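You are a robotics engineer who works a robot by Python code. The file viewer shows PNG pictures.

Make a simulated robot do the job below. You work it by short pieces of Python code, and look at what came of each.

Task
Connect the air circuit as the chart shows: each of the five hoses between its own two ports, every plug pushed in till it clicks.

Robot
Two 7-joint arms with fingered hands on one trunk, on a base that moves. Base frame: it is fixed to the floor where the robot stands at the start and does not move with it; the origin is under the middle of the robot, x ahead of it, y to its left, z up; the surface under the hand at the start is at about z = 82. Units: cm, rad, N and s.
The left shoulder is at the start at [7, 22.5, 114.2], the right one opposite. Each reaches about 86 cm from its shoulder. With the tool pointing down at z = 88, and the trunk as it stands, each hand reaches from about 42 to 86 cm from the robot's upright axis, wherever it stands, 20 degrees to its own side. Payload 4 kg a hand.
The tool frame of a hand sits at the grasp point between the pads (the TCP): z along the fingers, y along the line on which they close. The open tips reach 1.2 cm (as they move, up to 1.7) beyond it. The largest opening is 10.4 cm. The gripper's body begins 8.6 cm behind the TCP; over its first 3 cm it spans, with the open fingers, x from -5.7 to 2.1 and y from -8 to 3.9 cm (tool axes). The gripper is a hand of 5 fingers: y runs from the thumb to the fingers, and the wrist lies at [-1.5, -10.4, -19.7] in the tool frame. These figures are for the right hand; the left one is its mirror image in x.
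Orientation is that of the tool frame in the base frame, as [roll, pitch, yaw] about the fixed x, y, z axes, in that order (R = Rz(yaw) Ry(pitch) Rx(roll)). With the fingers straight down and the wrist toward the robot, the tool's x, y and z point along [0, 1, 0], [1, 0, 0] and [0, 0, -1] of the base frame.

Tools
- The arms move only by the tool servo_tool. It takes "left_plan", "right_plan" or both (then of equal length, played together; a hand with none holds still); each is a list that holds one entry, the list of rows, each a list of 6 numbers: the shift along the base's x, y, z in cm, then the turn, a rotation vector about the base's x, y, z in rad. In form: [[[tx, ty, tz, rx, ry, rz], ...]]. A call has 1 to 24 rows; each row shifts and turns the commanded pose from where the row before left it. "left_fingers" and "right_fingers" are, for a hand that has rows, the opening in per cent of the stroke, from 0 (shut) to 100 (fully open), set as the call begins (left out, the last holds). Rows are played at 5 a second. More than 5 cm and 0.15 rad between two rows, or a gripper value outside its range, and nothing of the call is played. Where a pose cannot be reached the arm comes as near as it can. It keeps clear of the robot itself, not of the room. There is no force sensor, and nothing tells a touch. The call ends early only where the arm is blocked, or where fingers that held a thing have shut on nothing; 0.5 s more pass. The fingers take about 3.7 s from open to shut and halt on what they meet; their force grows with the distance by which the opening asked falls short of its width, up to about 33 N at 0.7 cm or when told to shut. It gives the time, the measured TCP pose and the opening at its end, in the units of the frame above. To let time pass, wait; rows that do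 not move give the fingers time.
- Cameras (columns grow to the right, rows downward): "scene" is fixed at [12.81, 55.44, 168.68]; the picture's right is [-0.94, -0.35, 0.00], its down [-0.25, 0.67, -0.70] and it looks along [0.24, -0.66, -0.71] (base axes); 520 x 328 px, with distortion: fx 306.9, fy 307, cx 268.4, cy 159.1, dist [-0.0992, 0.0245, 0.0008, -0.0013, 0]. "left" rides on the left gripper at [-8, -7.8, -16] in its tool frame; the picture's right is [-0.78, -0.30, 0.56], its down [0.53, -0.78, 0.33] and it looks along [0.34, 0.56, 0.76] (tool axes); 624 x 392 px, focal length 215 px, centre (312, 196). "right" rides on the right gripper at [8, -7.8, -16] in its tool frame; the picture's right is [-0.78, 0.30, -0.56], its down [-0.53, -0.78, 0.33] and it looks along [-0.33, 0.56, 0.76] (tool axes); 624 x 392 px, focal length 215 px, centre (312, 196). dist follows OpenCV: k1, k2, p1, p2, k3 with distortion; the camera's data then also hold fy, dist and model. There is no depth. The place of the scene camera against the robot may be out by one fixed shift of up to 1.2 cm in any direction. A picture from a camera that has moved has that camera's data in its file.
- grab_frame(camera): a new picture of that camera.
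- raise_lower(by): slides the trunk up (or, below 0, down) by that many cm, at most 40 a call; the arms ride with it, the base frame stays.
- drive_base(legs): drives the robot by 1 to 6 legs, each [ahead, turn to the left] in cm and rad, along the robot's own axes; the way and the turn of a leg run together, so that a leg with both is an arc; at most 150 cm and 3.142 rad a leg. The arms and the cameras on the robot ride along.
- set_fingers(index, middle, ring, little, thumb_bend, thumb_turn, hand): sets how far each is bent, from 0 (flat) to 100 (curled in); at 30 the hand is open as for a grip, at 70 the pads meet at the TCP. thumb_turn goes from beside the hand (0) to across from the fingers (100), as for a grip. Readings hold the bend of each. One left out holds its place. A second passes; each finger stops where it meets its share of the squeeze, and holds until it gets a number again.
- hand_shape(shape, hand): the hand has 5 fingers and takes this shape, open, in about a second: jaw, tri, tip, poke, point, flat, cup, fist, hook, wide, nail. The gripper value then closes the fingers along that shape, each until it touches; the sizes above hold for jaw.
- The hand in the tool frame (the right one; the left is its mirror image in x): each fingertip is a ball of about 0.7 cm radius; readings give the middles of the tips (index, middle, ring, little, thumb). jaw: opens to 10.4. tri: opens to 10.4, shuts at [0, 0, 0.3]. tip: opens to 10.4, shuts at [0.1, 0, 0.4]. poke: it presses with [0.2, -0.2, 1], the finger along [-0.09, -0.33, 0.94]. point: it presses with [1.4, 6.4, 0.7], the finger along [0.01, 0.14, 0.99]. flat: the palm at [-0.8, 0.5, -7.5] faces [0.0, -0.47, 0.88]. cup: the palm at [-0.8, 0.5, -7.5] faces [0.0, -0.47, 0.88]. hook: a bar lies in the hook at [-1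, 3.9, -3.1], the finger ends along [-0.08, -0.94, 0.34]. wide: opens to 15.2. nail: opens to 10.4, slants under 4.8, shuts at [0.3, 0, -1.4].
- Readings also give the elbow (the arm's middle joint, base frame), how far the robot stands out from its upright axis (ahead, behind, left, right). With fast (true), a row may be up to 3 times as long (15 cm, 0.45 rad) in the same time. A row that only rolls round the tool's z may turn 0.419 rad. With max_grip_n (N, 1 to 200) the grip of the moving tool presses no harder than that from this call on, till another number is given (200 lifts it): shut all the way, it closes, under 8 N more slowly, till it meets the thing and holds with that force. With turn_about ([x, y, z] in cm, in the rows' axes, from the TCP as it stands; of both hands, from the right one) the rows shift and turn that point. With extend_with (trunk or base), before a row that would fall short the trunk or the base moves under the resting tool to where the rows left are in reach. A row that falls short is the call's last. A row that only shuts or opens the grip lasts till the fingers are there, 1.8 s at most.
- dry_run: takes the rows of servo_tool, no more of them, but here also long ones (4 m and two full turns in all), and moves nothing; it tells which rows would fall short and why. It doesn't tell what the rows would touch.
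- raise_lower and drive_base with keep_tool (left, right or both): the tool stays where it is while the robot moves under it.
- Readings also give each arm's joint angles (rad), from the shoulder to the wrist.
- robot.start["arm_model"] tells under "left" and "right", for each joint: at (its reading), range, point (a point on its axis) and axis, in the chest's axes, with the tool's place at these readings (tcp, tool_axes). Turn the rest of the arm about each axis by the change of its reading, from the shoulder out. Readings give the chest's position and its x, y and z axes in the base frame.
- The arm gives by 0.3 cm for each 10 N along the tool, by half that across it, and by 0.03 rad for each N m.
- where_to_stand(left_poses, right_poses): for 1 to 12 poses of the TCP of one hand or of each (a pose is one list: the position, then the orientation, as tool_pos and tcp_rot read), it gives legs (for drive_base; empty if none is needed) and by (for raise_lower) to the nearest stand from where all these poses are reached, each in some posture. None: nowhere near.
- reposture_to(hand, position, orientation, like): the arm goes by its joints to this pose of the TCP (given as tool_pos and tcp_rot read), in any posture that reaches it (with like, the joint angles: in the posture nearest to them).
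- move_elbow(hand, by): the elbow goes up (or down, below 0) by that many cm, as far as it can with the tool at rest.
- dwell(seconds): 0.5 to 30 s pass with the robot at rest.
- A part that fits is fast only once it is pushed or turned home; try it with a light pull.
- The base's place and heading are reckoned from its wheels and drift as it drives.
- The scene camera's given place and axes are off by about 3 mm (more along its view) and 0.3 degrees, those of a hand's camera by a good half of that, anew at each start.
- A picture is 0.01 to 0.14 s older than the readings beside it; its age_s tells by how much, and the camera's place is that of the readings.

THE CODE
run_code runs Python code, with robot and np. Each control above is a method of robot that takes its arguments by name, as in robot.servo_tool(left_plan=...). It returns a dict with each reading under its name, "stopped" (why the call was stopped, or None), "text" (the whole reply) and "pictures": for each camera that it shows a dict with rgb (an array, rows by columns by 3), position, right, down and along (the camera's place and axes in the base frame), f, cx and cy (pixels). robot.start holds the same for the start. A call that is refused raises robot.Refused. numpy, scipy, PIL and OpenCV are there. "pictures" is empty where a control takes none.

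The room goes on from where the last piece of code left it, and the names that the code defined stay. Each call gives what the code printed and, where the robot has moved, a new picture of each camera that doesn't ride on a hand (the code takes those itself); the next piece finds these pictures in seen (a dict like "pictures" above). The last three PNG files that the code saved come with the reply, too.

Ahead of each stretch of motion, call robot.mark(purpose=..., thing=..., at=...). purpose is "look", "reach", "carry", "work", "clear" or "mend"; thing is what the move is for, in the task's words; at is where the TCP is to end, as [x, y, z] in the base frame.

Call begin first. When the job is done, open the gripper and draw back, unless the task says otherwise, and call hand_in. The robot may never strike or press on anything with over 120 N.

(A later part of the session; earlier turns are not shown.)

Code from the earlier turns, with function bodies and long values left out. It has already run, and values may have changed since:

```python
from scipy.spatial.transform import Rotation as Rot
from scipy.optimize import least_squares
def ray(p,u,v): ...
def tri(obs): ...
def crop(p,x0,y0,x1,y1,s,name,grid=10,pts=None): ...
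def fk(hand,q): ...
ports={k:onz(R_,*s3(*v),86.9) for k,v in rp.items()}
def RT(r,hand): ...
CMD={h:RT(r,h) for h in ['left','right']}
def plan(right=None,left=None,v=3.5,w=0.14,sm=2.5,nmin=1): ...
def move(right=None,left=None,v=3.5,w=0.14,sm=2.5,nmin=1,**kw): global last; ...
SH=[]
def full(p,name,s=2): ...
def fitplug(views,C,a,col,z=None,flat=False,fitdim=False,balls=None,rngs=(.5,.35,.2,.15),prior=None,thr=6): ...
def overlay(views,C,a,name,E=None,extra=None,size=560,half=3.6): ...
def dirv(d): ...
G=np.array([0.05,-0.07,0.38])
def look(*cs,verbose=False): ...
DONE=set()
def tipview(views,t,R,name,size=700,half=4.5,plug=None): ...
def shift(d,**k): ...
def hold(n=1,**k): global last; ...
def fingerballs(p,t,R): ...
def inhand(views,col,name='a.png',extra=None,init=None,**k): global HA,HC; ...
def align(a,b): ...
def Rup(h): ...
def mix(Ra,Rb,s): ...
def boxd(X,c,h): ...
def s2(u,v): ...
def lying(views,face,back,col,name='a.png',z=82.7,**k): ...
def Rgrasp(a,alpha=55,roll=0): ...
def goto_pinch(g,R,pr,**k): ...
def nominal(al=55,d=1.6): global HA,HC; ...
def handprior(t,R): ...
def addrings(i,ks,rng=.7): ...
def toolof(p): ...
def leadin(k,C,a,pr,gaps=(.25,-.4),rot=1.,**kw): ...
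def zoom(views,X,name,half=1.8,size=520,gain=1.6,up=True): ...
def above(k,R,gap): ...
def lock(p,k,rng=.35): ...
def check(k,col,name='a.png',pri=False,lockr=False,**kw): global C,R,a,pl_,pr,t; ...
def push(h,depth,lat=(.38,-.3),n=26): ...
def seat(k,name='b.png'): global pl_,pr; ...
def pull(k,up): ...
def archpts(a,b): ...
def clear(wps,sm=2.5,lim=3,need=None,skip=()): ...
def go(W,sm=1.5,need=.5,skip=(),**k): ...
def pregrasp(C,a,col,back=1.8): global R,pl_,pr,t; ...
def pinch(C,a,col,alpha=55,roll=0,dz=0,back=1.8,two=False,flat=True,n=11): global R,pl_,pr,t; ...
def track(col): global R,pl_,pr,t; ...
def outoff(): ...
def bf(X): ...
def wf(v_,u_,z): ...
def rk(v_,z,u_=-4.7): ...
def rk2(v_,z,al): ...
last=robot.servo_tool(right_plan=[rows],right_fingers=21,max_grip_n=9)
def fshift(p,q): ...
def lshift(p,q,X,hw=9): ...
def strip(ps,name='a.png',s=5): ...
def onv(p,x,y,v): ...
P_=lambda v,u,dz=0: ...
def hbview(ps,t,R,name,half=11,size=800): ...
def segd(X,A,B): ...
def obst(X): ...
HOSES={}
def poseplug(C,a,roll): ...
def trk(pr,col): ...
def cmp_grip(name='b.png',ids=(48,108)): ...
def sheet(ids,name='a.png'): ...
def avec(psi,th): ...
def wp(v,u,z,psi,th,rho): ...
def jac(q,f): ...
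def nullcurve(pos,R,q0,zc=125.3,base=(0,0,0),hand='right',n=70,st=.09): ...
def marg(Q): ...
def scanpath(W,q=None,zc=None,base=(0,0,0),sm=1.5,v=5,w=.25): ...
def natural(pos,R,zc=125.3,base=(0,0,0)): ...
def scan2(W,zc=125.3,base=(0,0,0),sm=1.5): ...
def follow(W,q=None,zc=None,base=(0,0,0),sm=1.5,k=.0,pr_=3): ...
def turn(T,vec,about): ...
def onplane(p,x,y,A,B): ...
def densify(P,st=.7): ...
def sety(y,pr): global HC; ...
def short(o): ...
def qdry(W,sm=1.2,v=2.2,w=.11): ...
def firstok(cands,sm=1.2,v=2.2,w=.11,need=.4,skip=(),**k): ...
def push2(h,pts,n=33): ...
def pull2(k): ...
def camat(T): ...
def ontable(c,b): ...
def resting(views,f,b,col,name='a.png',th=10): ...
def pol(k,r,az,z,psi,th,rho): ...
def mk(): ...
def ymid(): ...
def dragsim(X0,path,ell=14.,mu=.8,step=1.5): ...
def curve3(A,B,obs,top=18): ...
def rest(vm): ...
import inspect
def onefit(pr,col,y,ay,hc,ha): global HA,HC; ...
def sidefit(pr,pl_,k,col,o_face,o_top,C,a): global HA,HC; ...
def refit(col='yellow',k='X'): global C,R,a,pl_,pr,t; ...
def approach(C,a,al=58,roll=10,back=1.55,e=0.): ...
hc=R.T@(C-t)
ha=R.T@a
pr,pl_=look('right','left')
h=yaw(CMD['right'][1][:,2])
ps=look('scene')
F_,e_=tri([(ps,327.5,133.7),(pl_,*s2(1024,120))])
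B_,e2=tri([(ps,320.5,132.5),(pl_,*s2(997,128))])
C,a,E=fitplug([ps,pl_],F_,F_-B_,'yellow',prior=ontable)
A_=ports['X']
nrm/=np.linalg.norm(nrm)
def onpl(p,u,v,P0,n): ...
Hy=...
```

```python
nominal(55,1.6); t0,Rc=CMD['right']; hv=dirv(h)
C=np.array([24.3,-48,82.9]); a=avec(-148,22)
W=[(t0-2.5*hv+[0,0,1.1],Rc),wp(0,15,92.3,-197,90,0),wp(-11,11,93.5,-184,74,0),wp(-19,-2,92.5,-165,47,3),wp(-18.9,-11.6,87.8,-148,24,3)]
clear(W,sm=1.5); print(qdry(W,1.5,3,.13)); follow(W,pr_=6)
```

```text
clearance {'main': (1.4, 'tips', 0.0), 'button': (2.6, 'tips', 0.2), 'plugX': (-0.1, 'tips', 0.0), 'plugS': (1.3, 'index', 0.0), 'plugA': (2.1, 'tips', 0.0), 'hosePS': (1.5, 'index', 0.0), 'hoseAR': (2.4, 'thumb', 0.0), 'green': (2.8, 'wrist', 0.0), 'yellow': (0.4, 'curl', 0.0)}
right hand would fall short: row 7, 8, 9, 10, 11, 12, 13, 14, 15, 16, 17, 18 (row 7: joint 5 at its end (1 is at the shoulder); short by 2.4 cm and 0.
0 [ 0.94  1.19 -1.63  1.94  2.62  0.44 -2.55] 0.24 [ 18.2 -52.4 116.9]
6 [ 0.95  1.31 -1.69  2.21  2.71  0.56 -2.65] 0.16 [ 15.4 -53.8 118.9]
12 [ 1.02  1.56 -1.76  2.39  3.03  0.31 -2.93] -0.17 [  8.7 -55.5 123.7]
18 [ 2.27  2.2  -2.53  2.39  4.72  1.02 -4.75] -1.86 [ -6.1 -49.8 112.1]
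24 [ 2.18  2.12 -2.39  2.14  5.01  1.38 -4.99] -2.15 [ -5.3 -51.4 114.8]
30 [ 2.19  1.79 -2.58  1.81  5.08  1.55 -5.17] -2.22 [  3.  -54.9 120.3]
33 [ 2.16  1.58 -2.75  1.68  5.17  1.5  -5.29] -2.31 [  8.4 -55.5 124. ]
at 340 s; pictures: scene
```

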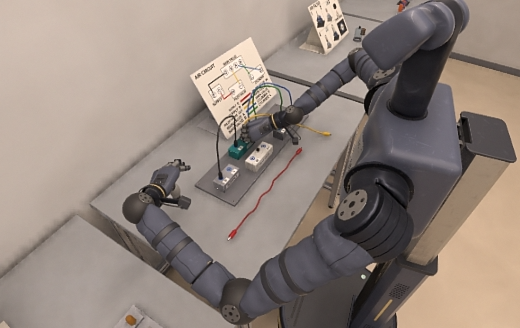

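```python
print([ (np.round(j['range'],2)) for j in robot.start['arm_model']['right']['joints']] if 'joints' in robot.start['arm_model']['right'] else robot.start['arm_model']['right'].keys())
Tend=wp(-18.9,-11.6,87.8,-148,24,3)
import itertools
good=[]
for (p1,th1),(p2,th2) in itertools.product([(-200,80),(-205,75),(-195,75)],[(-195,58),(-185,55),(-205,65)]):
    W=[(t0-2.5*hv+[0,0,1.1],Rc),wp(-1,15,92.3,p1,th1,0),wp(-11,11,93.5,p2,th2,0),wp(-18,-2,92.5,-168,38,3),Tend]
    s=qdry(W,1.5,3,.13); print(p1,th1,p2,th2,s[:130])
    if s.startswith('every'): good.append(W); clear(W,sm=1.5)
```

```text
dict_keys(['at', 'range', 'point', 'axis', 'slides', 'tcp', 'tool_axes'])
-200 80 -195 58 right hand would fall short: row 5, 6, 7, 8, 9, 10, 11, 12, 13, 14, 15, 16, 17 (row 5: joint 3, 5 at its end (1 is at the shoulder
-200 80 -185 55 right hand would fall short: row 5, 6, 7, 8, 9, 10, 11, 12, 13, 14, 15, 16, 17, 18 (row 5: joint 3, 5 at its end (1 is at the shou
-200 80 -205 65 right hand would fall short: row 6, 7, 8, 9, 10, 11, 12, 13, 14, 15, 16, 17, 18, 19 (row 6: joint 3, 5 at its end (1 is at the sho
-205 75 -195 58 right hand would fall short: row 4, 5, 6, 7, 8, 9, 10, 11, 12, 13, 14, 15, 16, 17 (row 4: joint 3, 5 at its end (1 is at the shoul
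-205 75 -185 55 right hand would fall short: row 5, 6, 7, 8, 9, 10, 11, 12, 13, 14, 15, 16, 17, 18 (row 5: joint 3, 5 at its end (1 is at the shou
-205 75 -205 65 right hand would fall short: row 5, 6, 7, 8, 9, 10, 11, 12, 13, 14, 15, 16, 17, 18, 19 (row 5: joint 3, 5 at its end (1 is at the 
-195 75 -195 58 right hand would fall short: row 5, 6, 7, 8, 9, 10, 11, 12, 13, 14, 15, 16, 17 (row 5: joint 3, 5 at its end (1 is at the shoulder
-195 75 -185 55 right hand would fall short: row 5, 6, 7, 8, 9, 10, 11, 12, 13, 14, 15, 16, 17 (row 5: joint 3, 5 at its end (1 is at the shoulder
-195 75 -205 65 right hand would fall short: row 5, 6, 7, 8, 9, 10, 11, 12, 13, 14, 15, 16, 17, 18, 19 (row 5: joint 3, 5 at its end (1 is at the
at 340 s; pictures: scene
```

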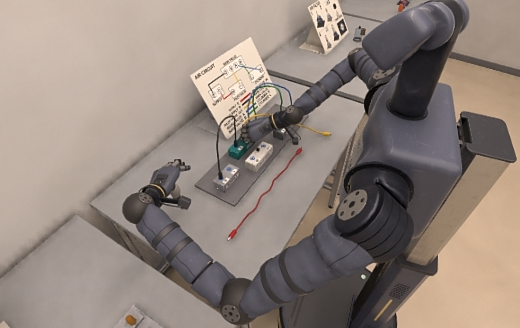

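```python
RG=np.array(robot.start['arm_model']['right']['range']); print(RG.T)
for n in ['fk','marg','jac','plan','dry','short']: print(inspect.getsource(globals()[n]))
zc=last['chest position'][2]
def ik(T,q0,ez=None,wq=.02):
    def f(q):
        t_,R_,P_=fk('right',q); e=[t_+[0,0,zc]-T[0],20*Rot.from_matrix(R_@T[1].T).as_rotvec(),wq*(q-q0)]
        if ez: e.append([.1*(P_[3][2]+zc-ez)])
        return np.concatenate(e)
    s=least_squares(f,np.array(q0,float)); return s.x,(fk('right',s.x)[2][3]+[0,0,zc]).round(1),np.linalg.norm(s.fun[:6]).round(2)
for nm,T in (('pick',wp(-18,-11,83.5,-148,22,3)),('mid',wp(-14,3,92,-170,55,3)),('mid2',wp(-6,10,94,-182,78,3)),('out',wp(0,12.5,89,-190,90,3)),('out10',wp(0,12.5,89,-173,90,3))):
    for ez in (100,107,114,121):
        q,e,r=ik(T,[.3,1.2,-1,2,1.5,-.6,-1.5],ez); print(nm,q.round(2),e,r,marg(q).round(2))
```

```text
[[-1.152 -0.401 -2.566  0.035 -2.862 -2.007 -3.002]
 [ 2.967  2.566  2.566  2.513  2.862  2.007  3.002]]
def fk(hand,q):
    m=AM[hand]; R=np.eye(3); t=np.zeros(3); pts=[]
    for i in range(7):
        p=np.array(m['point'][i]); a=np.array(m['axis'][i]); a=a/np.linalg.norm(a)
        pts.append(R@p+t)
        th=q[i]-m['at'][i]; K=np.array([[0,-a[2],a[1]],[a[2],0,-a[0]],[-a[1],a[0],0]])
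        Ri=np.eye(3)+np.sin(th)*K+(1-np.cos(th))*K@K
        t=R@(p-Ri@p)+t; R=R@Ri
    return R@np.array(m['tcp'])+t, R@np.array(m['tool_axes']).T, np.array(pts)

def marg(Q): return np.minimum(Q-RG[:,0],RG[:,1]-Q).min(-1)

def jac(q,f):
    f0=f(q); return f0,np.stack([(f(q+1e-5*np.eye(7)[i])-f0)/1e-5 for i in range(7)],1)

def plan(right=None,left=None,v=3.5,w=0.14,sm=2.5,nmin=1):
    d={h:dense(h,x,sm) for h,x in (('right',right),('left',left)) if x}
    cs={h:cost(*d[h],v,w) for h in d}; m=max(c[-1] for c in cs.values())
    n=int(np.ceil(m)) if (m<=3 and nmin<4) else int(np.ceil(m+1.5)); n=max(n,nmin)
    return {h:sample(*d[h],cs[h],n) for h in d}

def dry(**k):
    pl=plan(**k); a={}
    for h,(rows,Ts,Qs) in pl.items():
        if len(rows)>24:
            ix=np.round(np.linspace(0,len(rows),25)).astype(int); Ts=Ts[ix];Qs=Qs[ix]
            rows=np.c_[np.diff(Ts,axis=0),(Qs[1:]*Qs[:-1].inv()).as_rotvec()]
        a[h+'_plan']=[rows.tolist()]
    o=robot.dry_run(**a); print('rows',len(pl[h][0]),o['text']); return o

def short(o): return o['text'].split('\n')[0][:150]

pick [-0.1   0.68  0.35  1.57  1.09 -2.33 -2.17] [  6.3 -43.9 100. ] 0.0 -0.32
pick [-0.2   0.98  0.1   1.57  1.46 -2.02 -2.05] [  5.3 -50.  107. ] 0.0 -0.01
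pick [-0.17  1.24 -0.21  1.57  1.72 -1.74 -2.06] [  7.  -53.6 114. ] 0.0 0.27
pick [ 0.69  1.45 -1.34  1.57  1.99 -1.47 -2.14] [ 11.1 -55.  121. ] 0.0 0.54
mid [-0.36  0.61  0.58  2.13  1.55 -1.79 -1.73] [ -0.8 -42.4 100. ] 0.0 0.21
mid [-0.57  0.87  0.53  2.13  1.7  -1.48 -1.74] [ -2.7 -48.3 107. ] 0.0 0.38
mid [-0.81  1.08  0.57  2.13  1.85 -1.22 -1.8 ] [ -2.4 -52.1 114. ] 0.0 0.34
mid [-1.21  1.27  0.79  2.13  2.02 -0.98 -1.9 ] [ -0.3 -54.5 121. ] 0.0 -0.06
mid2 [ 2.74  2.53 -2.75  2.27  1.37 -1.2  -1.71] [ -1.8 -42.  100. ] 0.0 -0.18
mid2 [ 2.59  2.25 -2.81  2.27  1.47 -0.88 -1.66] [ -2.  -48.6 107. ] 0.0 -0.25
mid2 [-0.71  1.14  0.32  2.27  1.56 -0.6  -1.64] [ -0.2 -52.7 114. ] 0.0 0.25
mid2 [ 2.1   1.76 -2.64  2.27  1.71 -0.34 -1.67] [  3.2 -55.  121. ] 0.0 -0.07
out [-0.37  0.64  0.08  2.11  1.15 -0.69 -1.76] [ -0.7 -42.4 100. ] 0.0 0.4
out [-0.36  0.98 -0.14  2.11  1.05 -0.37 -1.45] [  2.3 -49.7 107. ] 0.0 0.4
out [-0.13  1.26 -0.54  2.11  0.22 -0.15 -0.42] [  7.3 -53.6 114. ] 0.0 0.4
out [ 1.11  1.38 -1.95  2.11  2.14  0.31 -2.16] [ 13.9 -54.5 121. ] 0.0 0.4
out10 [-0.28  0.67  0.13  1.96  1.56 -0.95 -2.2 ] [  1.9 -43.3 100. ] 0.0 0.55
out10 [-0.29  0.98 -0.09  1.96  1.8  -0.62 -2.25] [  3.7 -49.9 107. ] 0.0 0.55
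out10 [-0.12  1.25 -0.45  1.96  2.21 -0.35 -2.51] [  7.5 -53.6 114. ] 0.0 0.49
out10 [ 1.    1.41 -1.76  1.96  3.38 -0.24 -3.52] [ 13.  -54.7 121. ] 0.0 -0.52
at 340 s; pictures: none, as the robot has not moved
```

```python
good=[]
for (p1,th1),(p2,th2) in [((-190,92),(-168,82)),((-187,95),(-165,85)),((-193,95),(-170,90)),((-185,90),(-165,75))]:
    W=[(t0-2.5*hv+[0,0,1.1],Rc),wp(0,14.5,92.3,p1,th1,0),wp(-10,10,93.5,p2,th2,0),wp(-18,-2,92.5,-156,52,3),Tend]
    o=robot.dry_run(right_plan=[plan(right=W,sm=1.5,v=3.5,w=.14)['right'][0][:24].tolist()]); s=short(o); print(p1,th1,p2,th2,s[:130])
    clear(W,sm=1.5); follow(W,pr_=5)
    if s.startswith('every'): good.append(W)
```

```text
-190 92 -168 82 every row is in reach
clearance {'main': (1.4, 'tips', 0.0), 'button': (2.7, 'tips', 0.21), 'plugX': (-0.1, 'tips', 0.0), 'plugS': (1.3, 'index', 0.0), 'plugA': (2.1, 'tips', 0.0), 'hosePS': (1.5, 'index', 0.0), 'hoseAR': (2.4, 'thumb', 0.0), 'green': (2.8, 'wrist', 0.0), 'yellow': (0.4, 'curl', 0.0)}
0 [ 0.94  1.19 -1.63  1.94  2.62  0.44 -2.55] 0.24 [ 18.2 -52.4 116.9]
5 [ 0.92  1.31 -1.66  2.14  2.6   0.45 -2.59] 0.26 [ 15.1 -53.9 118.9]
10 [ 0.88  1.53 -1.64  2.26  2.4   0.15 -2.47] 0.25 [  9.5 -55.4 123. ]
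15 [ 3.66  1.4  -4.43  2.26  2.87 -0.28 -2.96] -1.87 [  5.6 -55.3 128.8]
20 [ 3.47  1.27 -4.23  2.16  2.65 -0.63 -2.66] -1.67 [  5.3 -54.5 133.1]
25 [ 3.33  1.27 -4.08  2.    2.47 -0.97 -2.47] -1.52 [  6.6 -54.5 133.6]
30 [ 3.2   1.49 -3.84  1.75  2.14 -1.37 -2.2 ] -1.28 [  8.4 -55.5 126.8]
32 [ 3.2   1.57 -3.8   1.68  2.04 -1.49 -2.15] -1.24 [  8.6 -55.5 124.3]
-187 95 -165 85 every row is in reach
clearance {'main': (1.4, 'tips', 0.0), 'button': (2.7, 'tips', 0.21), 'plugX': (-0.1, 'tips', 0.0), 'plugS': (1.3, 'index', 0.0), 'plugA': (2.1, 'tips', 0.0), 'hosePS': (1.5, 'index', 0.0), 'hoseAR': (2.4, 'thumb', 0.0), 'green': (2.8, 'wrist', 0.0), 'yellow': (0.4, 'curl', 0.0)}
0 [ 0.94  1.19 -1.63  1.94  2.62  0.44 -2.55] 0.24 [ 18.2 -52.4 116.9]
5 [ 0.89  1.32 -1.63  2.13  2.51  0.43 -2.53] 0.35 [ 14.8 -53.9 118.7]
10 [ 0.74  1.53 -1.52  2.24  1.81  0.14 -1.95] 0.28 [  9.2 -55.4 122.9]
15 [ 0.49  1.74 -1.28  2.23 -0.12  0.33 -0.03] 0.28 [  5.7 -55.3 128.8]
20 [ 0.25  1.88 -1.04  2.15 -0.42  0.63  0.38] 0.36 [  5.9 -54.4 133.6]
25 [ 0.07  1.9  -0.86  2.   -0.61  0.94  0.62] 0.51 [  7.6 -54.2 134.6]
30 [-0.14  1.68 -0.54  1.75 -0.97  1.34  0.92] 0.67 [  9.  -55.4 127.6]
32 [-0.14  1.58 -0.46  1.68 -1.1   1.49  0.99] 0.52 [  8.7 -55.5 124.3]
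-193 95 -170 90 every row is in reach
clearance {'main': (1.4, 'tips', 0.0), 'button': (2.7, 'tips', 0.2), 'plugX': (-0.1, 'tips', 0.0), 'plugS': (1.3, 'index', 0.0), 'plugA': (2.1, 'tips', 0.0), 'hosePS': (1.5, 'index', 0.0), 'hoseAR': (2.4, 'thumb', 0.0), 'green': (2.8, 'wrist', 0.0), 'yellow': (0.4, 'curl', 0.0)}
0 [ 0.94  1.19 -1.63  1.94  2.62  0.44 -2.55] 0.24 [ 18.2 -52.4 116.9]
5 [ 0.9   1.3  -1.65  2.15  2.56  0.51 -2.57] 0.3 [ 15.3 -53.7 118.4]
10 [ 0.79  1.51 -1.62  2.28  2.15  0.3  -2.29] 0.24 [  9.7 -55.3 122.4]
15 [ 0.54  1.74 -1.42  2.27  0.41  0.28 -0.63] 0.24 [  5.3 -55.3 128.5]
20 [ 0.06  1.93 -0.95  2.18 -0.1   0.52  0.05] 0.33 [  7.6 -53.9 135.5]
25 [-0.23  2.05 -0.73  2.04 -0.28  0.79  0.31] 0.47 [ 11.6 -52.4 138.5]
30 [-0.64  2.07 -0.41  1.8  -0.45  0.99  0.53] 0.49 [ 17.5 -51.8 136.3]
33 [-0.86  2.11 -0.27  1.68 -0.49  1.08  0.58] 0.3 [ 20.6 -51.1 134.5]
-185 90 -165 75 every row is in reach
clearance {'main': (1.4, 'tips', 0.0), 'button': (2.6, 'tips', 0.21), 'plugX': (-0.1, 'tips', 0.0), 'plugS': (1.3, 'index', 0.0), 'plugA': (2.1, 'tips', 0.0), 'hosePS': (1.5, 'index', 0.0), 'hoseAR': (2.4, 'thumb', 0.0), 'green': (2.8, 'wrist', 0.0), 'yellow': (0.4, 'curl', 0.0)}
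0 [ 0.94  1.19 -1.63  1.94  2.62  0.44 -2.55] 0.24 [ 18.2 -52.4 116.9]
5 [ 0.94  1.33 -1.66  2.13  2.62  0.37 -2.6 ] 0.25 [ 14.9 -54.  119.3]
10 [ 1.68  1.52 -2.39  2.23  3.15  0.02 -3.15] -0.29 [ 10.2 -55.4 124.1]
15 [ 2.84  1.25 -3.67  2.23  3.25 -0.32 -3.18] -1.1 [ 11.5 -54.1 133.7]
20 [ 2.79  1.05 -3.77  2.14  3.22 -0.59 -3.13] -1.21 [ 13.7 -51.7 139.1]
25 [ 2.62  0.93 -3.76  2.    3.13 -0.8  -3.05] -1.2 [ 17.7 -49.7 140.7]
30 [ 2.24  0.82 -3.58  1.75  3.04 -0.96 -2.89] -1.02 [ 25.2 -47.3 137.4]
32 [ 2.15  0.8  -3.55  1.68  3.03 -1.   -2.85] -0.98 [ 26.9 -46.6 136. ]
at 340 s; pictures: scene
```

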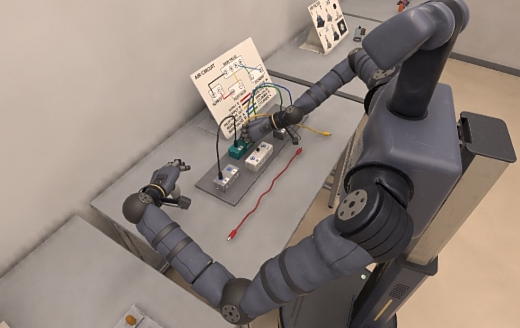

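```python
W=[(t0-2.5*hv+[0,0,1.1],Rc),wp(0,14.5,92.3,-189,93,0),wp(-10,10,93.5,-167,83,0),wp(-18,-3.5,91.5,-155,49,3)]
s=qdry(W,1.5,3,.13); print(s); assert s.startswith('every')
robot.mark(purpose='clear',thing='yellow plug in X',at=W[0][0].round(1).tolist())
hold(1,right_fingers=22,max_grip_n=8)
robot.mark(purpose='reach',thing='loose plug of the yellow hose',at=Tend[0].round(1).tolist())
move(right=W,sm=1.5,v=3,w=.13)
p1,pl_,ps=look('right','left','scene'); full(p1,'a.png'); full(pl_,'c.png'); crop(ps,190,70,370,230,6,'b.png')
```

```text
right hand would fall short: row 7 (row 7: the arm can't take that pose from this posture; short by 2.6 cm and 0.105 rad; another posture of the arm r
Traceback (most recent call last):
  File "code205", line 2, in <module>
    s=qdry(W,1.5,3,.13); print(s); assert s.startswith('every')
                                          ~~~~~~~~~~~~^^^^^^^^^
AssertionError
at 340 s; pictures: scene
```

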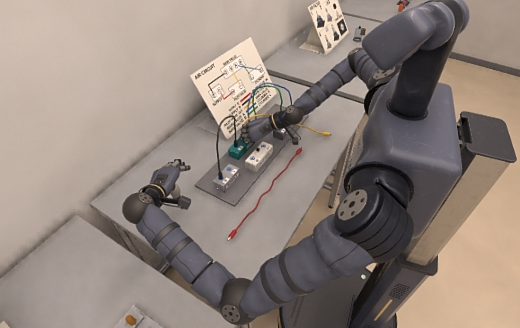

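```python
cands=[]
for (p1_,th1),(p2,th2) in [((-193,95),(-170,90)),((-192,97),(-169,90)),((-190,96),(-168,88)),((-188,96),(-166,87)),((-194,97),(-172,93))]:
    W=[(t0-2.5*hv+[0,0,1.1],Rc),wp(0,14.5,92.5,p1_,th1,0),wp(-10,10,93.5,p2,th2,0),wp(-18,-3.5,91.5,-155,49,3)]
    print(p1_,th1,p2,th2,qdry(W,1.5,3,.13)[:60],'|',qdry(W,1.5,2.6,.12)[:60]); cands.append(W)
clear(cands[1],sm=1.5)
```

```text
-193 95 -170 90 every row is in reach | every row is in reach
-192 97 -169 90 every row is in reach | every row is in reach
-190 96 -168 88 every row is in reach | every row is in reach
-188 96 -166 87 every row is in reach | every row is in reach
-194 97 -172 93 every row is in reach | every row is in reach
clearance {'main': (1.4, 'tips', 0.0), 'button': (2.7, 'palm', 0.05), 'plugX': (-0.1, 'tips', 0.0), 'plugS': (1.3, 'index', 0.0), 'plugA': (2.1, 'tips', 0.0), 'hosePS': (1.5, 'index', 0.0), 'hoseAR': (2.4, 'thumb', 0.0), 'green': (2.8, 'wrist', 0.0), 'yellow': (0.4, 'curl', 0.0)}
at 340 s; pictures: scene
```

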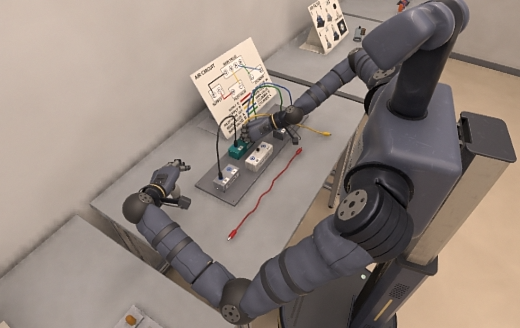

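```python
W=cands[2]
robot.mark(purpose='clear',thing='yellow plug in X',at=W[0][0].round(1).tolist())
hold(1,right_fingers=22,max_grip_n=8)
robot.mark(purpose='reach',thing='loose plug of the yellow hose',at=Tend[0].round(1).tolist())
move(right=W,sm=1.5,v=3,w=.13)
p1,pl_,ps=look('right','left','scene'); full(p1,'a.png'); full(pl_,'c.png'); crop(ps,190,70,370,230,6,'b.png')
```

```text
t=341.3 stop=None right pos [ 55.08 -28.37  89.49] err [-0.01 -0.03 -0.04] roterr [ 0.002  0.001 -0.   ] w 2.2 q [0.937, 1.196, -1.628, 1.944, 2.625, 0.443, -2.546] elbow [18.2, -52.34, 116.93] chest 125.21 tips [0.03, 1.8, 0.46] [0.12, -1.95, 0.33]
t=345.1 stop=None right pos [ 25.69 -39.9   92.03] err [-0.1  -0.07  0.07] roterr [0.002 0.007 0.005] w 2.22 q [-0.365, 2.089, -0.661, 1.99, -0.225, 0.833, 0.26] elbow [14.19, -51.71, 138.95] chest 125.24 tips [0.03, 1.8, 0.46] [0.12, -1.95, 0.33]
left 292 rings ['Q', 'IN'] raw [ 0.56 -0.67] rms 0.07
at 345 s; pictures: scene, a.png, c.png, b.png
```

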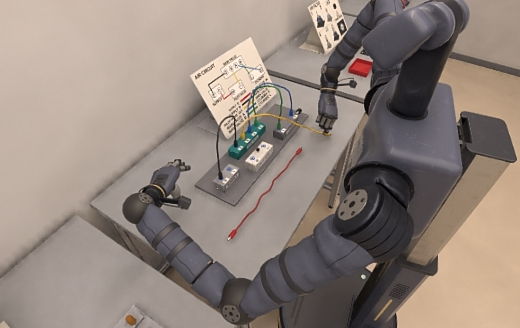

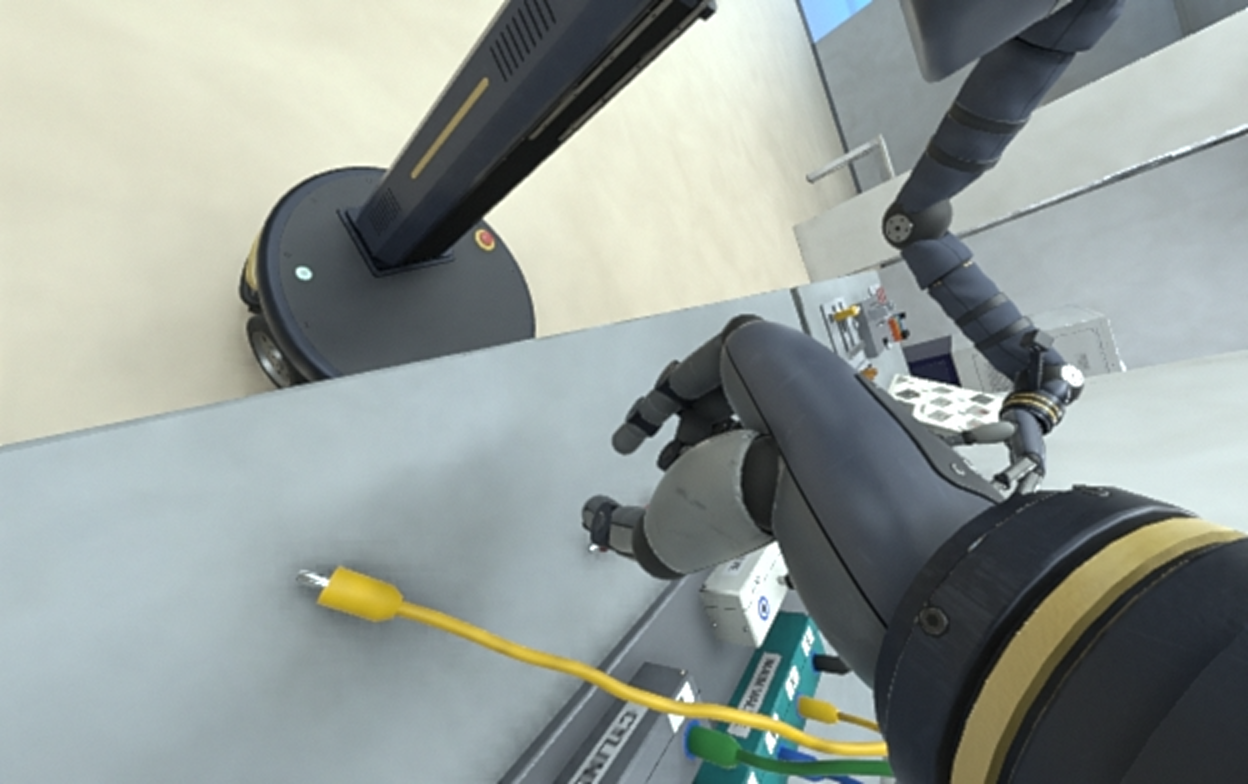

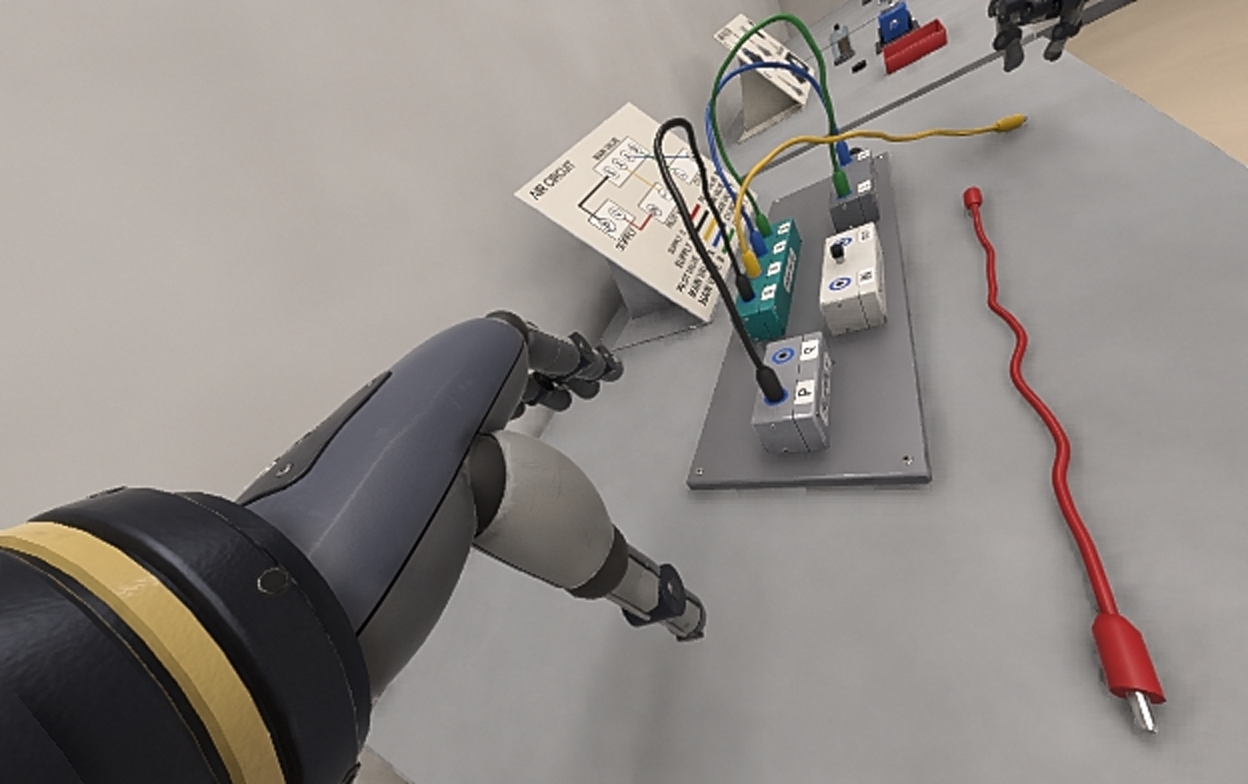

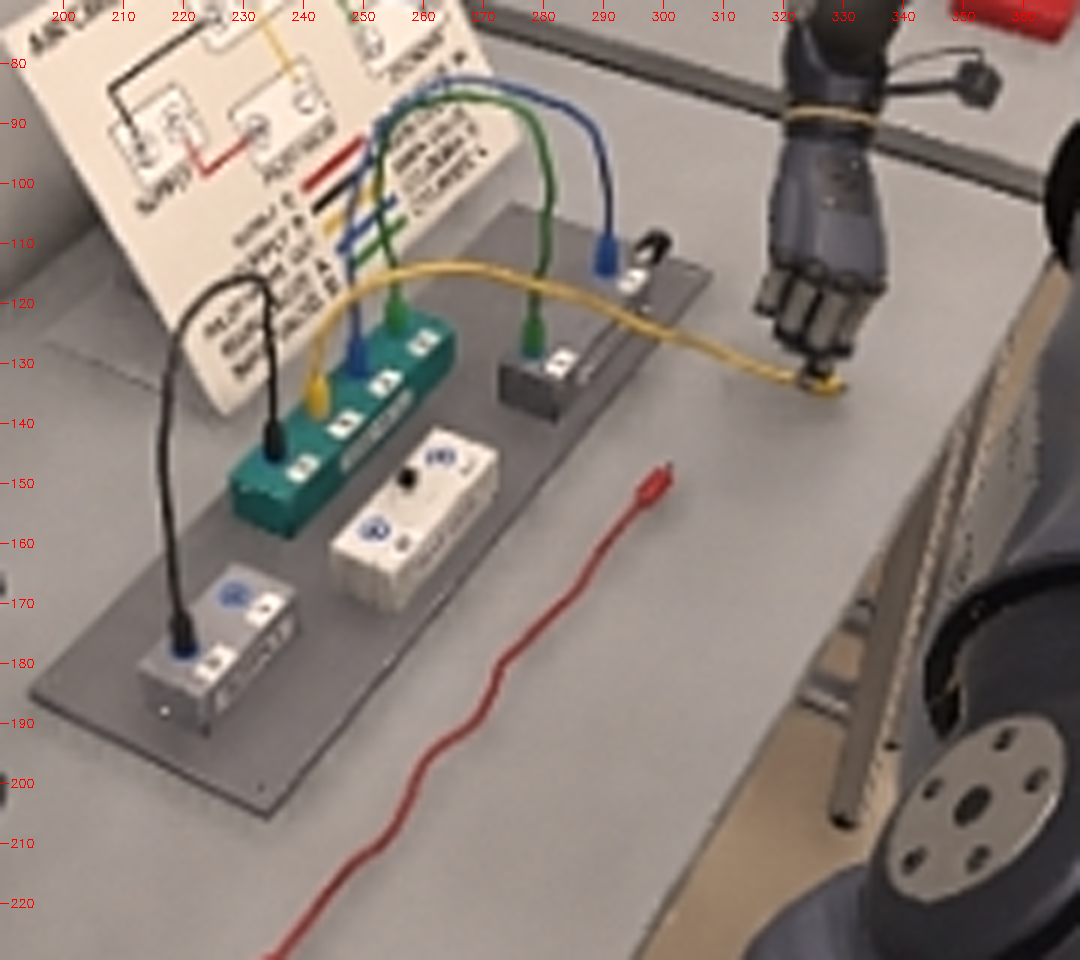

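```python
F_,e_=tri([(p1,*s2(328,584)),(pl_,*s2(1021,121))]); B_,e2=tri([(p1,*s2(400,607)),(pl_,*s2(997,128))]); print(F_,e_,B_,e2)
C,a,E=fitplug([p1,pl_],F_,F_-B_,'yellow',prior=ontable); overlay([p1,pl_],C,a,'a.png',E); print(bf(C),'pitch',np.degrees(-np.arcsin(a[2])),C-1.6*a)
T=approach(C,a,55,3,1.6,.5); tc,Rc=CMD['right']; Rm=mix(Rc,T[1],.8); g1=T[0]+T[1]@G
W=[(g1+[-.8,.3,4]-Rm@G,Rm),T]; clear(W,sm=1.2); print(qdry(W))
```

```text
[ 24.065 -48.841  82.617] [array([-0.2, -1.4]), array([-0.7,  0.2])] [ 26.707 -47.415  83.63 ] [array([-0.1, -0.3]), array([-0.2,  0. ])]
yellow face [ 24.14 -48.91  82.82] axis [-0.816 -0.453 -0.359] yaw -151.0 n [52, 50] med 0.23 
[-18.07 -12.67  82.82] pitch 21.02599101145243 [ 25.451 -48.183  83.393]
clearance {'table': (0.9, 'tips', 0.94), 'yellow': (0.1, 'curl', 0.94)}
every row is in reach
at 345 s; pictures: scene, a.png
```

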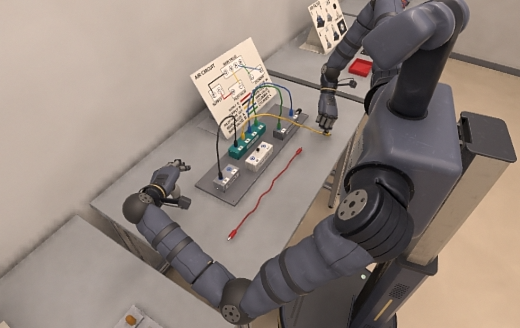

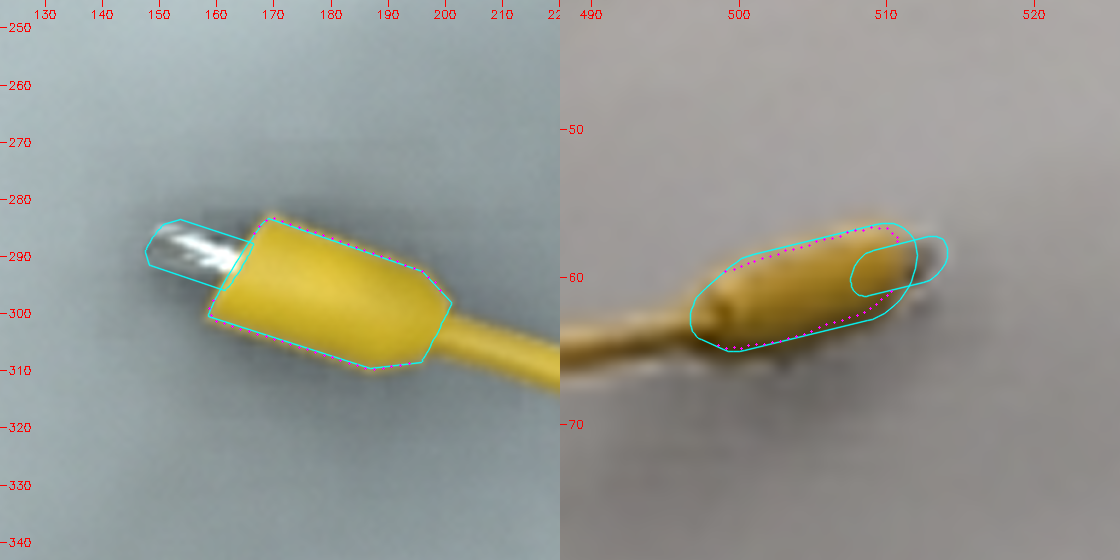

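```python
robot.mark(purpose='reach',thing='loose plug of the yellow hose',at=T[0].round(1).tolist())
move(right=W,sm=1.2,v=2.2,w=.11,right_fingers=26)
pr,pl_=look('right','left'); t,R=toolof(pr)
C,a,E=fitplug([pr,p1],C,a,'yellow',balls=[fingerballs(pr,t,R),[]],prior=ontable)
def rel():
    global hc,ha,n
    hc=R.T@(C-t);ha=R.T@a; n=np.cross(ha,[0,1,0]); n/=np.linalg.norm(n); print('behind',((hc-G)@ha).round(2),'e',((hc-G)@n).round(2),'y',(hc-1.55*ha)[1].round(2),'ha',ha,'G',t+R@G,'goal',C-1.6*a)
rel(); tipview([pr,pl_],t,R,'a.png',plug=(C,a),half=3.5)
C2,a2,E=fitplug([pr],C,a,'yellow',balls=[fingerballs(pr,t,R)],prior=lambda c,b:np.r_[ontable(c,b),[(b[2]+.36)/.01]*3]); print(C2-1.6*a2)
```

```text
t=347.1 stop=None right pos [ 25.42 -48.29  84.35] err [ 0.02 -0.11  0.13] roterr [ 0.     0.    -0.005] w 2.61 q [-1.155, 2.192, -0.136, 1.513, -0.312, 1.07, 0.522] elbow [25.03, -49.69, 131.04] chest 125.21 tips [-0.05, 2.03, 0.45] [-0.07, -2.12, 0.33]
left 295 rings ['Q', 'IN'] raw [ 0.5  -0.63] rms 0.08
yellow face [ 24.17 -48.89  82.82] axis [-0.817 -0.45  -0.36 ] yaw -151.1 n [52, 52] med 0.23 
behind 1.68 e 0.79 y -0.06 ha [ 0.819 -0.001  0.574] G [ 25.318 -48.317  84.16 ] goal [ 25.479 -48.169  83.397]
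yellow face [ 24.28 -48.81  82.85] axis [-0.822 -0.439 -0.362] yaw -151.9 n [53] med 0.17 
[ 25.594 -48.107  83.431]
at 347 s; pictures: scene, a.png
```

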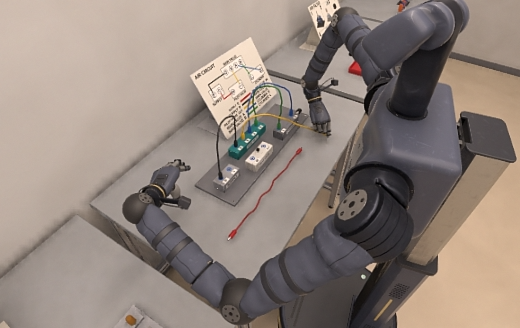

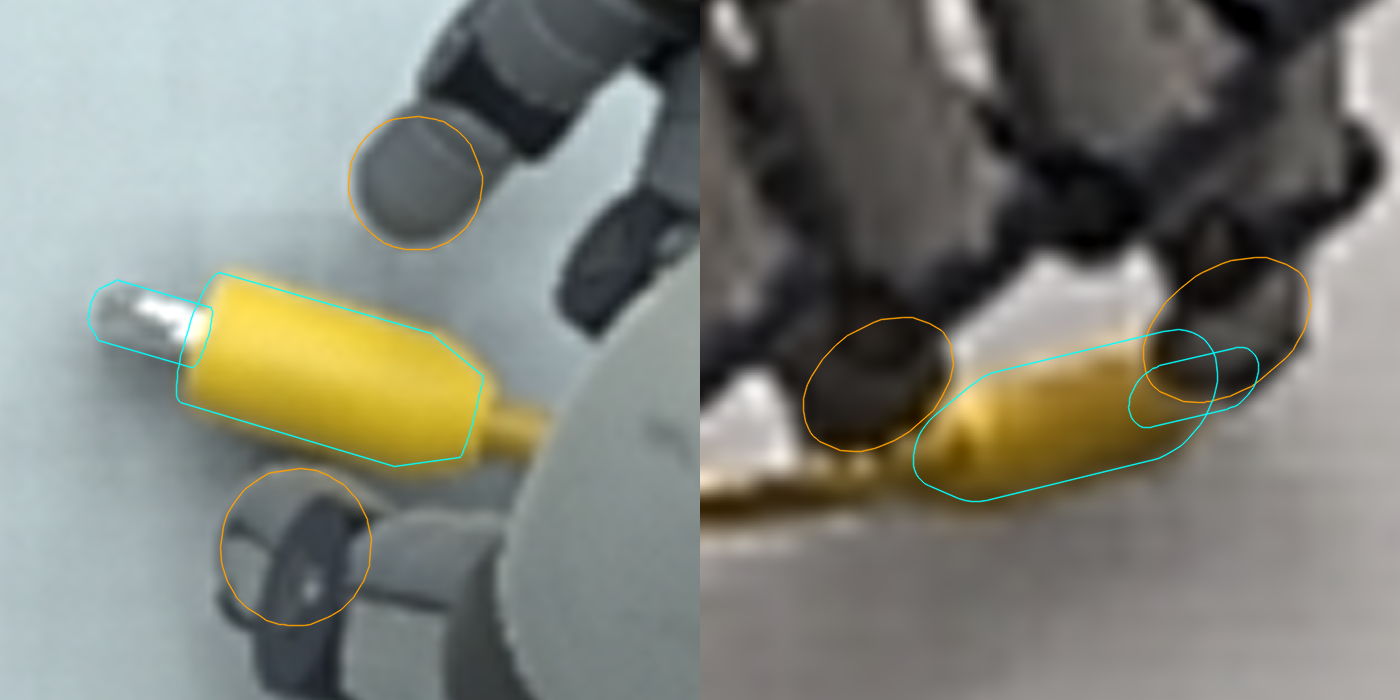

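```python
C,a=C2,a2; d=(C-1.6*a)-(t+R@G); d[2]=-.72; print(d)
W=[(CMD['right'][0]+d,CMD['right'][1])]; s=qdry(W,0,.4); print(s); assert s.startswith('every')
move(right=W,v=.4,sm=0,right_fingers=21)
pr,pl_=look('right','left'); t,R=toolof(pr)
C,a,E=fitplug([pr],C,a,'yellow',balls=[fingerballs(pr,t,R)],prior=lambda c,b:np.r_[ontable(c,b),[(b[2]+.36)/.01]*3]); rel(); tipview([pr,pl_],t,R,'a.png',plug=(C,a),half=3.5)
```

```text
[ 0.276  0.21  -0.72 ]
right hand would fall short: row 2 (row 2: joint 1 at its end (1 is at the shoulder); short by 0.5 cm and 0.0 rad; another posture of the arm reaches 
Traceback (most recent call last):
  File "code210", line 2, in <module>
    W=[(CMD['right'][0]+d,CMD['right'][1])]; s=qdry(W,0,.4); print(s); assert s.startswith('every')
                                                                              ~~~~~~~~~~~~^^^^^^^^^
AssertionError
at 347 s; pictures: scene
```

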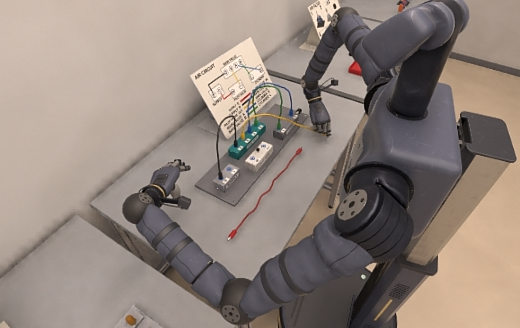

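```python
zc=last['chest position'][2]; q=np.array(last['right_joint angles'])
for ez in (133,130,129,127.5,126,124,121,118):
    q_,e,r=ik(W[0],q,ez,wq=.01); print(ez,q_.round(2),e,r); 
    if ez<132: q=q_
```

```text
133 [-1.24  2.34 -0.24  1.49 -0.06  1.03  0.34] [ 29.1 -46.4 130.8] 0.03
130 [-1.2   2.16 -0.06  1.49 -0.37  1.08  0.57] [ 24.7 -50.  130. ] 0.0
129 [-1.2   2.06  0.06  1.49 -0.53  1.13  0.68] [ 22.1 -51.6 129. ] 0.0
127.5 [-1.24  1.95  0.22  1.49 -0.69  1.19  0.78] [ 19.4 -53.  127.5] 0.0
126 [-1.32  1.86  0.4   1.49 -0.82  1.26  0.85] [ 17.3 -53.9 126. ] 0.0
124 [-1.54  1.78  0.73  1.49 -0.94  1.34  0.93] [ 15.1 -54.5 124. ] 0.0
121 [-2.23  1.72  1.57  1.49 -1.1   1.46  1.  ] [ 12.4 -54.8 121. ] 0.0
118 [-2.89  1.77  2.35  1.49 -1.23  1.58  1.05] [ 10.3 -54.6 118. ] 0.0
at 347 s; pictures: none, as the robot has not moved
```

```python
tc,Rc=CMD['right']; R1=Rgrasp(a,56,-4); W=[(tc+Rc@G+d-R1@G,R1)]; print(ik(W[0],np.array(last['right_joint angles']))); s=qdry(W,0,.4,.06); print(s); assert s.startswith('every')
move(right=W,v=.4,w=.06,sm=0,right_fingers=21)
pr,pl_=look('right','left'); t,R=toolof(pr)
C,a,E=fitplug([pr],C,a,'yellow',balls=[fingerballs(pr,t,R)],prior=lambda c,b:np.r_[ontable(c,b),[(b[2]+.36)/.01]*3]); rel(); tipview([pr,pl_],t,R,'a.png',plug=(C,a),half=3.5)
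```

```text
(array([-1.101,  2.198, -0.188,  1.607, -0.314,  0.893,  0.586]), array([ 24.9, -49.4, 132.1]), np.float64(0.0))
every row is in reach
t=348.2 stop=None right pos [ 25.59 -47.96  83.66] err [-0.07 -0.02  0.17] roterr [-0.003  0.002 -0.004] w 2.2 q [-1.093, 2.197, -0.192, 1.611, -0.319, 0.894, 0.595] elbow [24.89, -49.43, 132.34] chest 125.21 tips [0.03, 1.77, 0.38] [-0.05, -1.82, 0.29]
left 297 rings ['Q', 'IN'] raw [ 0.65 -0.79] rms 0.13
yellow face [ 24.33 -48.62  82.85] axis [-0.806 -0.469 -0.362] yaw -149.8 n [50] med 0.17 
behind 1.54 e -0.1 y -0.02 ha [ 0.824 -0.035  0.565] G [ 25.622 -47.928  83.322] goal [ 25.616 -47.868  83.431]
at 349 s; pictures: scene, a.png
```

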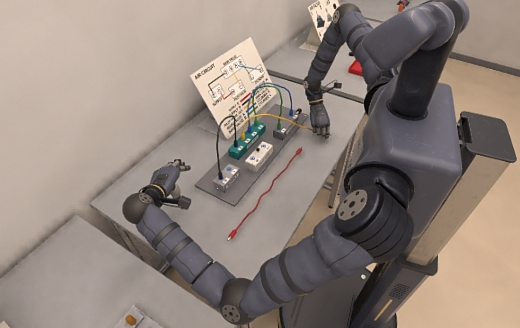

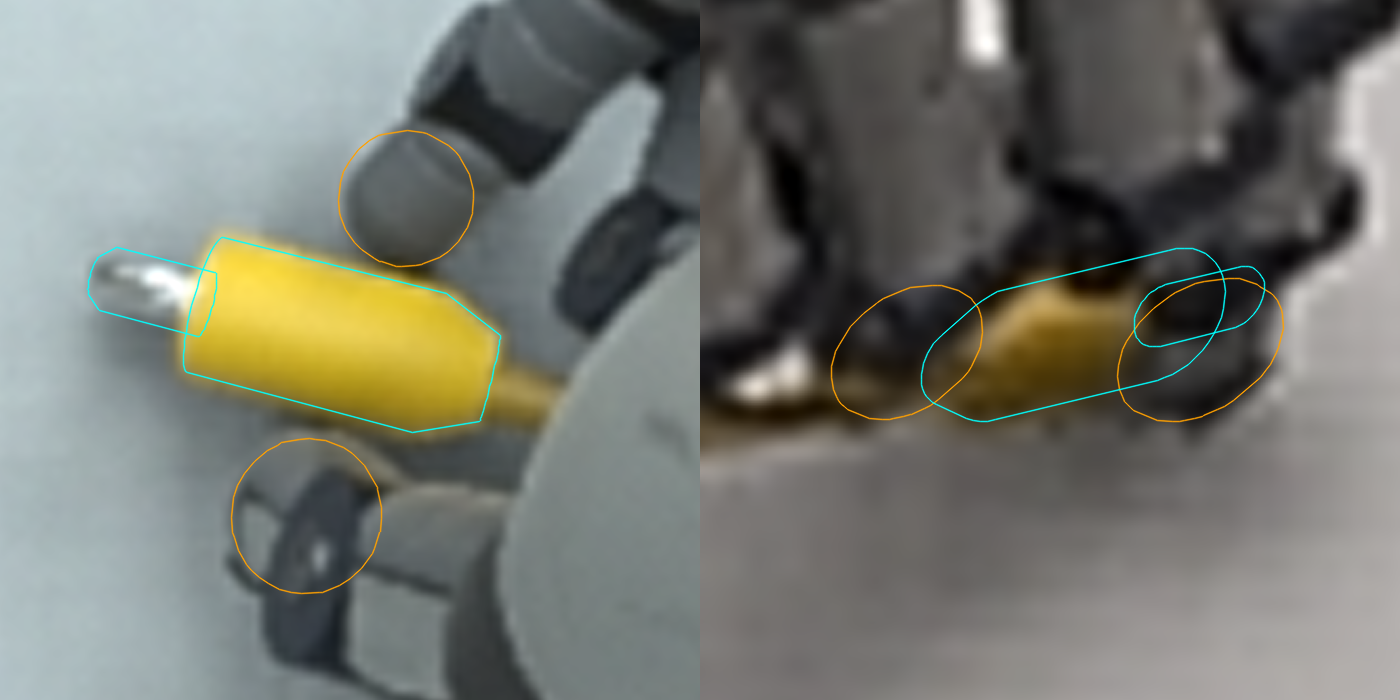

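```python
hold(1,right_fingers=0,max_grip_n=7); print(last['right_bend'])
pr,pl_=look('right','left'); t,R=toolof(pr)
C,a,E=fitplug([pr],C,a,'yellow',balls=[fingerballs(pr,t,R)],prior=lambda c,b:np.r_[ontable(c,b),[(b[2]+.36)/.01]*3]); rel()
sheet([215,245,276,len(SH)-2],'b.png')
nominal(55,1.58)
def VO(hh): return [wp(-16.8,-11,86,-151,28,-3),wp(-15,-4,90.5,-158,48,0),wp(-10,5,93,-167,70,2),wp(-3.5,11,92.6,hh-181,86,2),wp(0,12.5,90.7,hh-182,90,2)]
HOSES.pop('yellow',None)
for hh in (-10,0,10):
    W=VO(hh)+[wp(0,12.5,88.7,hh-182,90,2)]; clear(W,sm=1.2); print(hh,qdry(W))
```

```text
t=349.9 stop=None right pos [ 25.59 -47.96  83.65] err [-0.07 -0.02  0.16] roterr [-0.003  0.001 -0.002] w 0.84 q [-1.094, 2.197, -0.192, 1.611, -0.319, 0.895, 0.593] elbow [24.89, -49.43, 132.34] chest 125.21 tips [0.1, 1.24, 0.42] [0.02, -1.32, 0.32]
[65.0, 97.0, 99.0, 100.0, 66.0, 100.0]
left 299 rings ['Q', 'IN'] raw [ 0.6  -0.75] rms 0.12
yellow face [ 24.33 -48.63  82.81] axis [-0.797 -0.485 -0.36 ] yaw -148.6 n [23] med 0.09 
behind 1.54 e -0.06 y 0.0 ha [ 0.824 -0.054  0.564] G [ 25.61  -47.934  83.317] goal [ 25.606 -47.849  83.389]
clearance {'table': (0.1, 'tips', 0.0), 'pilot': (0.9, 'tips', 0.97), 'button': (1.1, 'tips', 0.97)}
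-10 every row is in reach
clearance {'table': (0.1, 'tips', 0.0), 'pilot': (0.9, 'tips', 0.97), 'button': (1.1, 'tips', 0.97)}
0 every row is in reach
clearance {'table': (0.1, 'tips', 0.0), 'pilot': (0.9, 'tips', 0.97), 'button': (1.2, 'tips', 0.97), 'green': (2.9, 'cuff', 0.92)}
10 every row is in reach
at 350 s; pictures: scene, b.png
```

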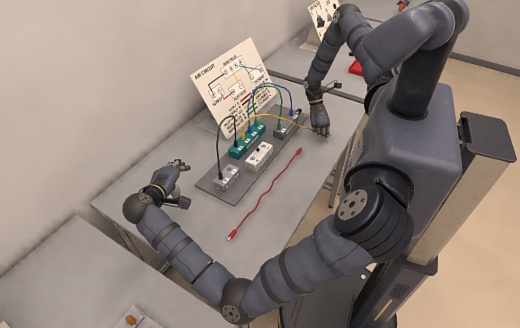

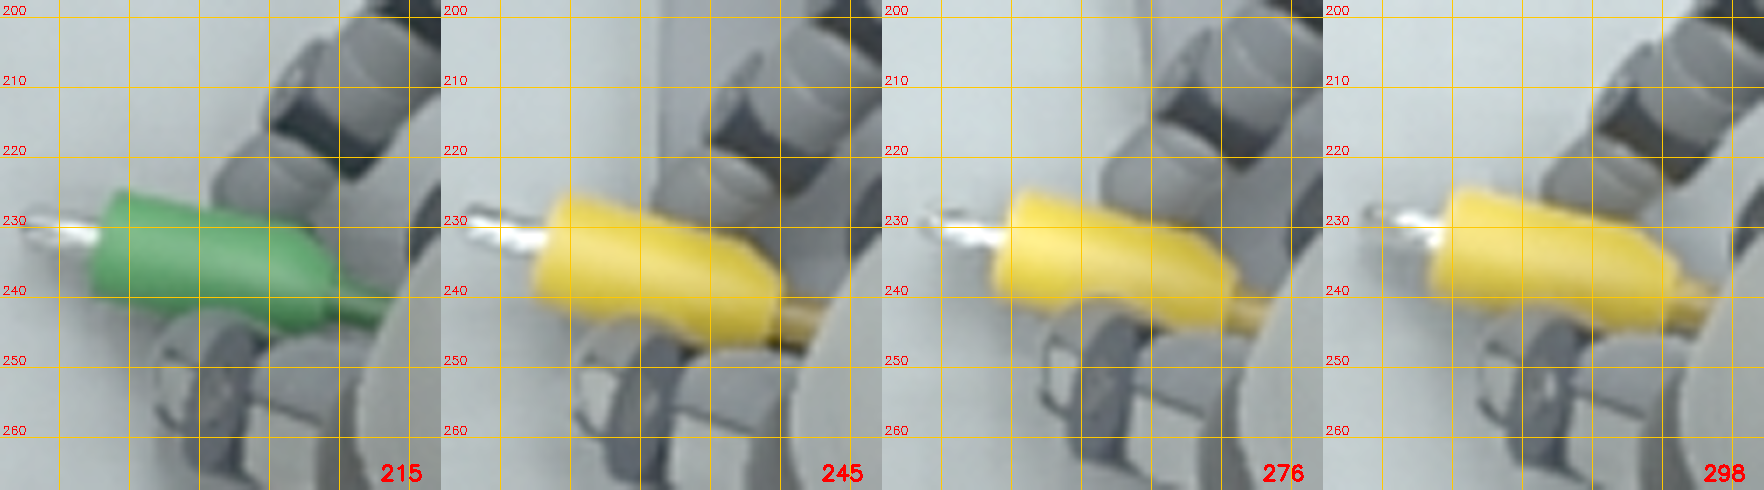

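```python
W=VO(2); robot.mark(purpose='carry',thing='yellow hose plug to pilot valve port OUT',at=W[-1][0].round(1).tolist())
s=qdry(W); assert s.startswith('every'),s
move(right=W,sm=1.2,v=2.2,w=.11,right_fingers=0,max_grip_n=11)
check('OUT','yellow',lockr=True,pri=True); print('e',outoff()); ps=look('scene'); crop(ps,190,50,370,210,6,'c.png')
```

```text
t=354.0 stop=None right pos [ 45.81 -27.12  91.02] err [-0.2   0.06 -0.02] roterr [ 0.001  0.001 -0.003] w 0.84 q [0.25, 1.414, -0.934, 2.082, -0.246, 0.037, 0.112] elbow [9.9, -54.81, 118.94] chest 125.21 tips [0.2, 1.09, 0.47] [0.02, -1.32, 0.32]
left 301 rings ['Q', 'IN'] raw [ 0.51 -0.7 ] rms 0.08
lock right OUT score 18 shift [ 0.04 -0.02  0.1 ]
yellow face [ 46.14 -27.07  89.2 ] axis [ 0.004 -0.022 -1.   ] yaw -80.3 n [22, 11] med 0.11 
in tool: face [ 1.36 -0.12  1.17] axis [ 0.815 -0.022  0.579] alpha 54.6 pinch behind face 1.53 off [-0.07  0.02  0.09] | tip [ 46.14 -27.1   88.  ]
>> tip-port [-0.17  0.12  0.68] face gap 1.88 tilt [ 0.2 -1.2] tool-cmd [-0.05  0.22 -0.04]
e -0.11380860391680298
at 354 s; pictures: scene, a.png, b.png, c.png
```

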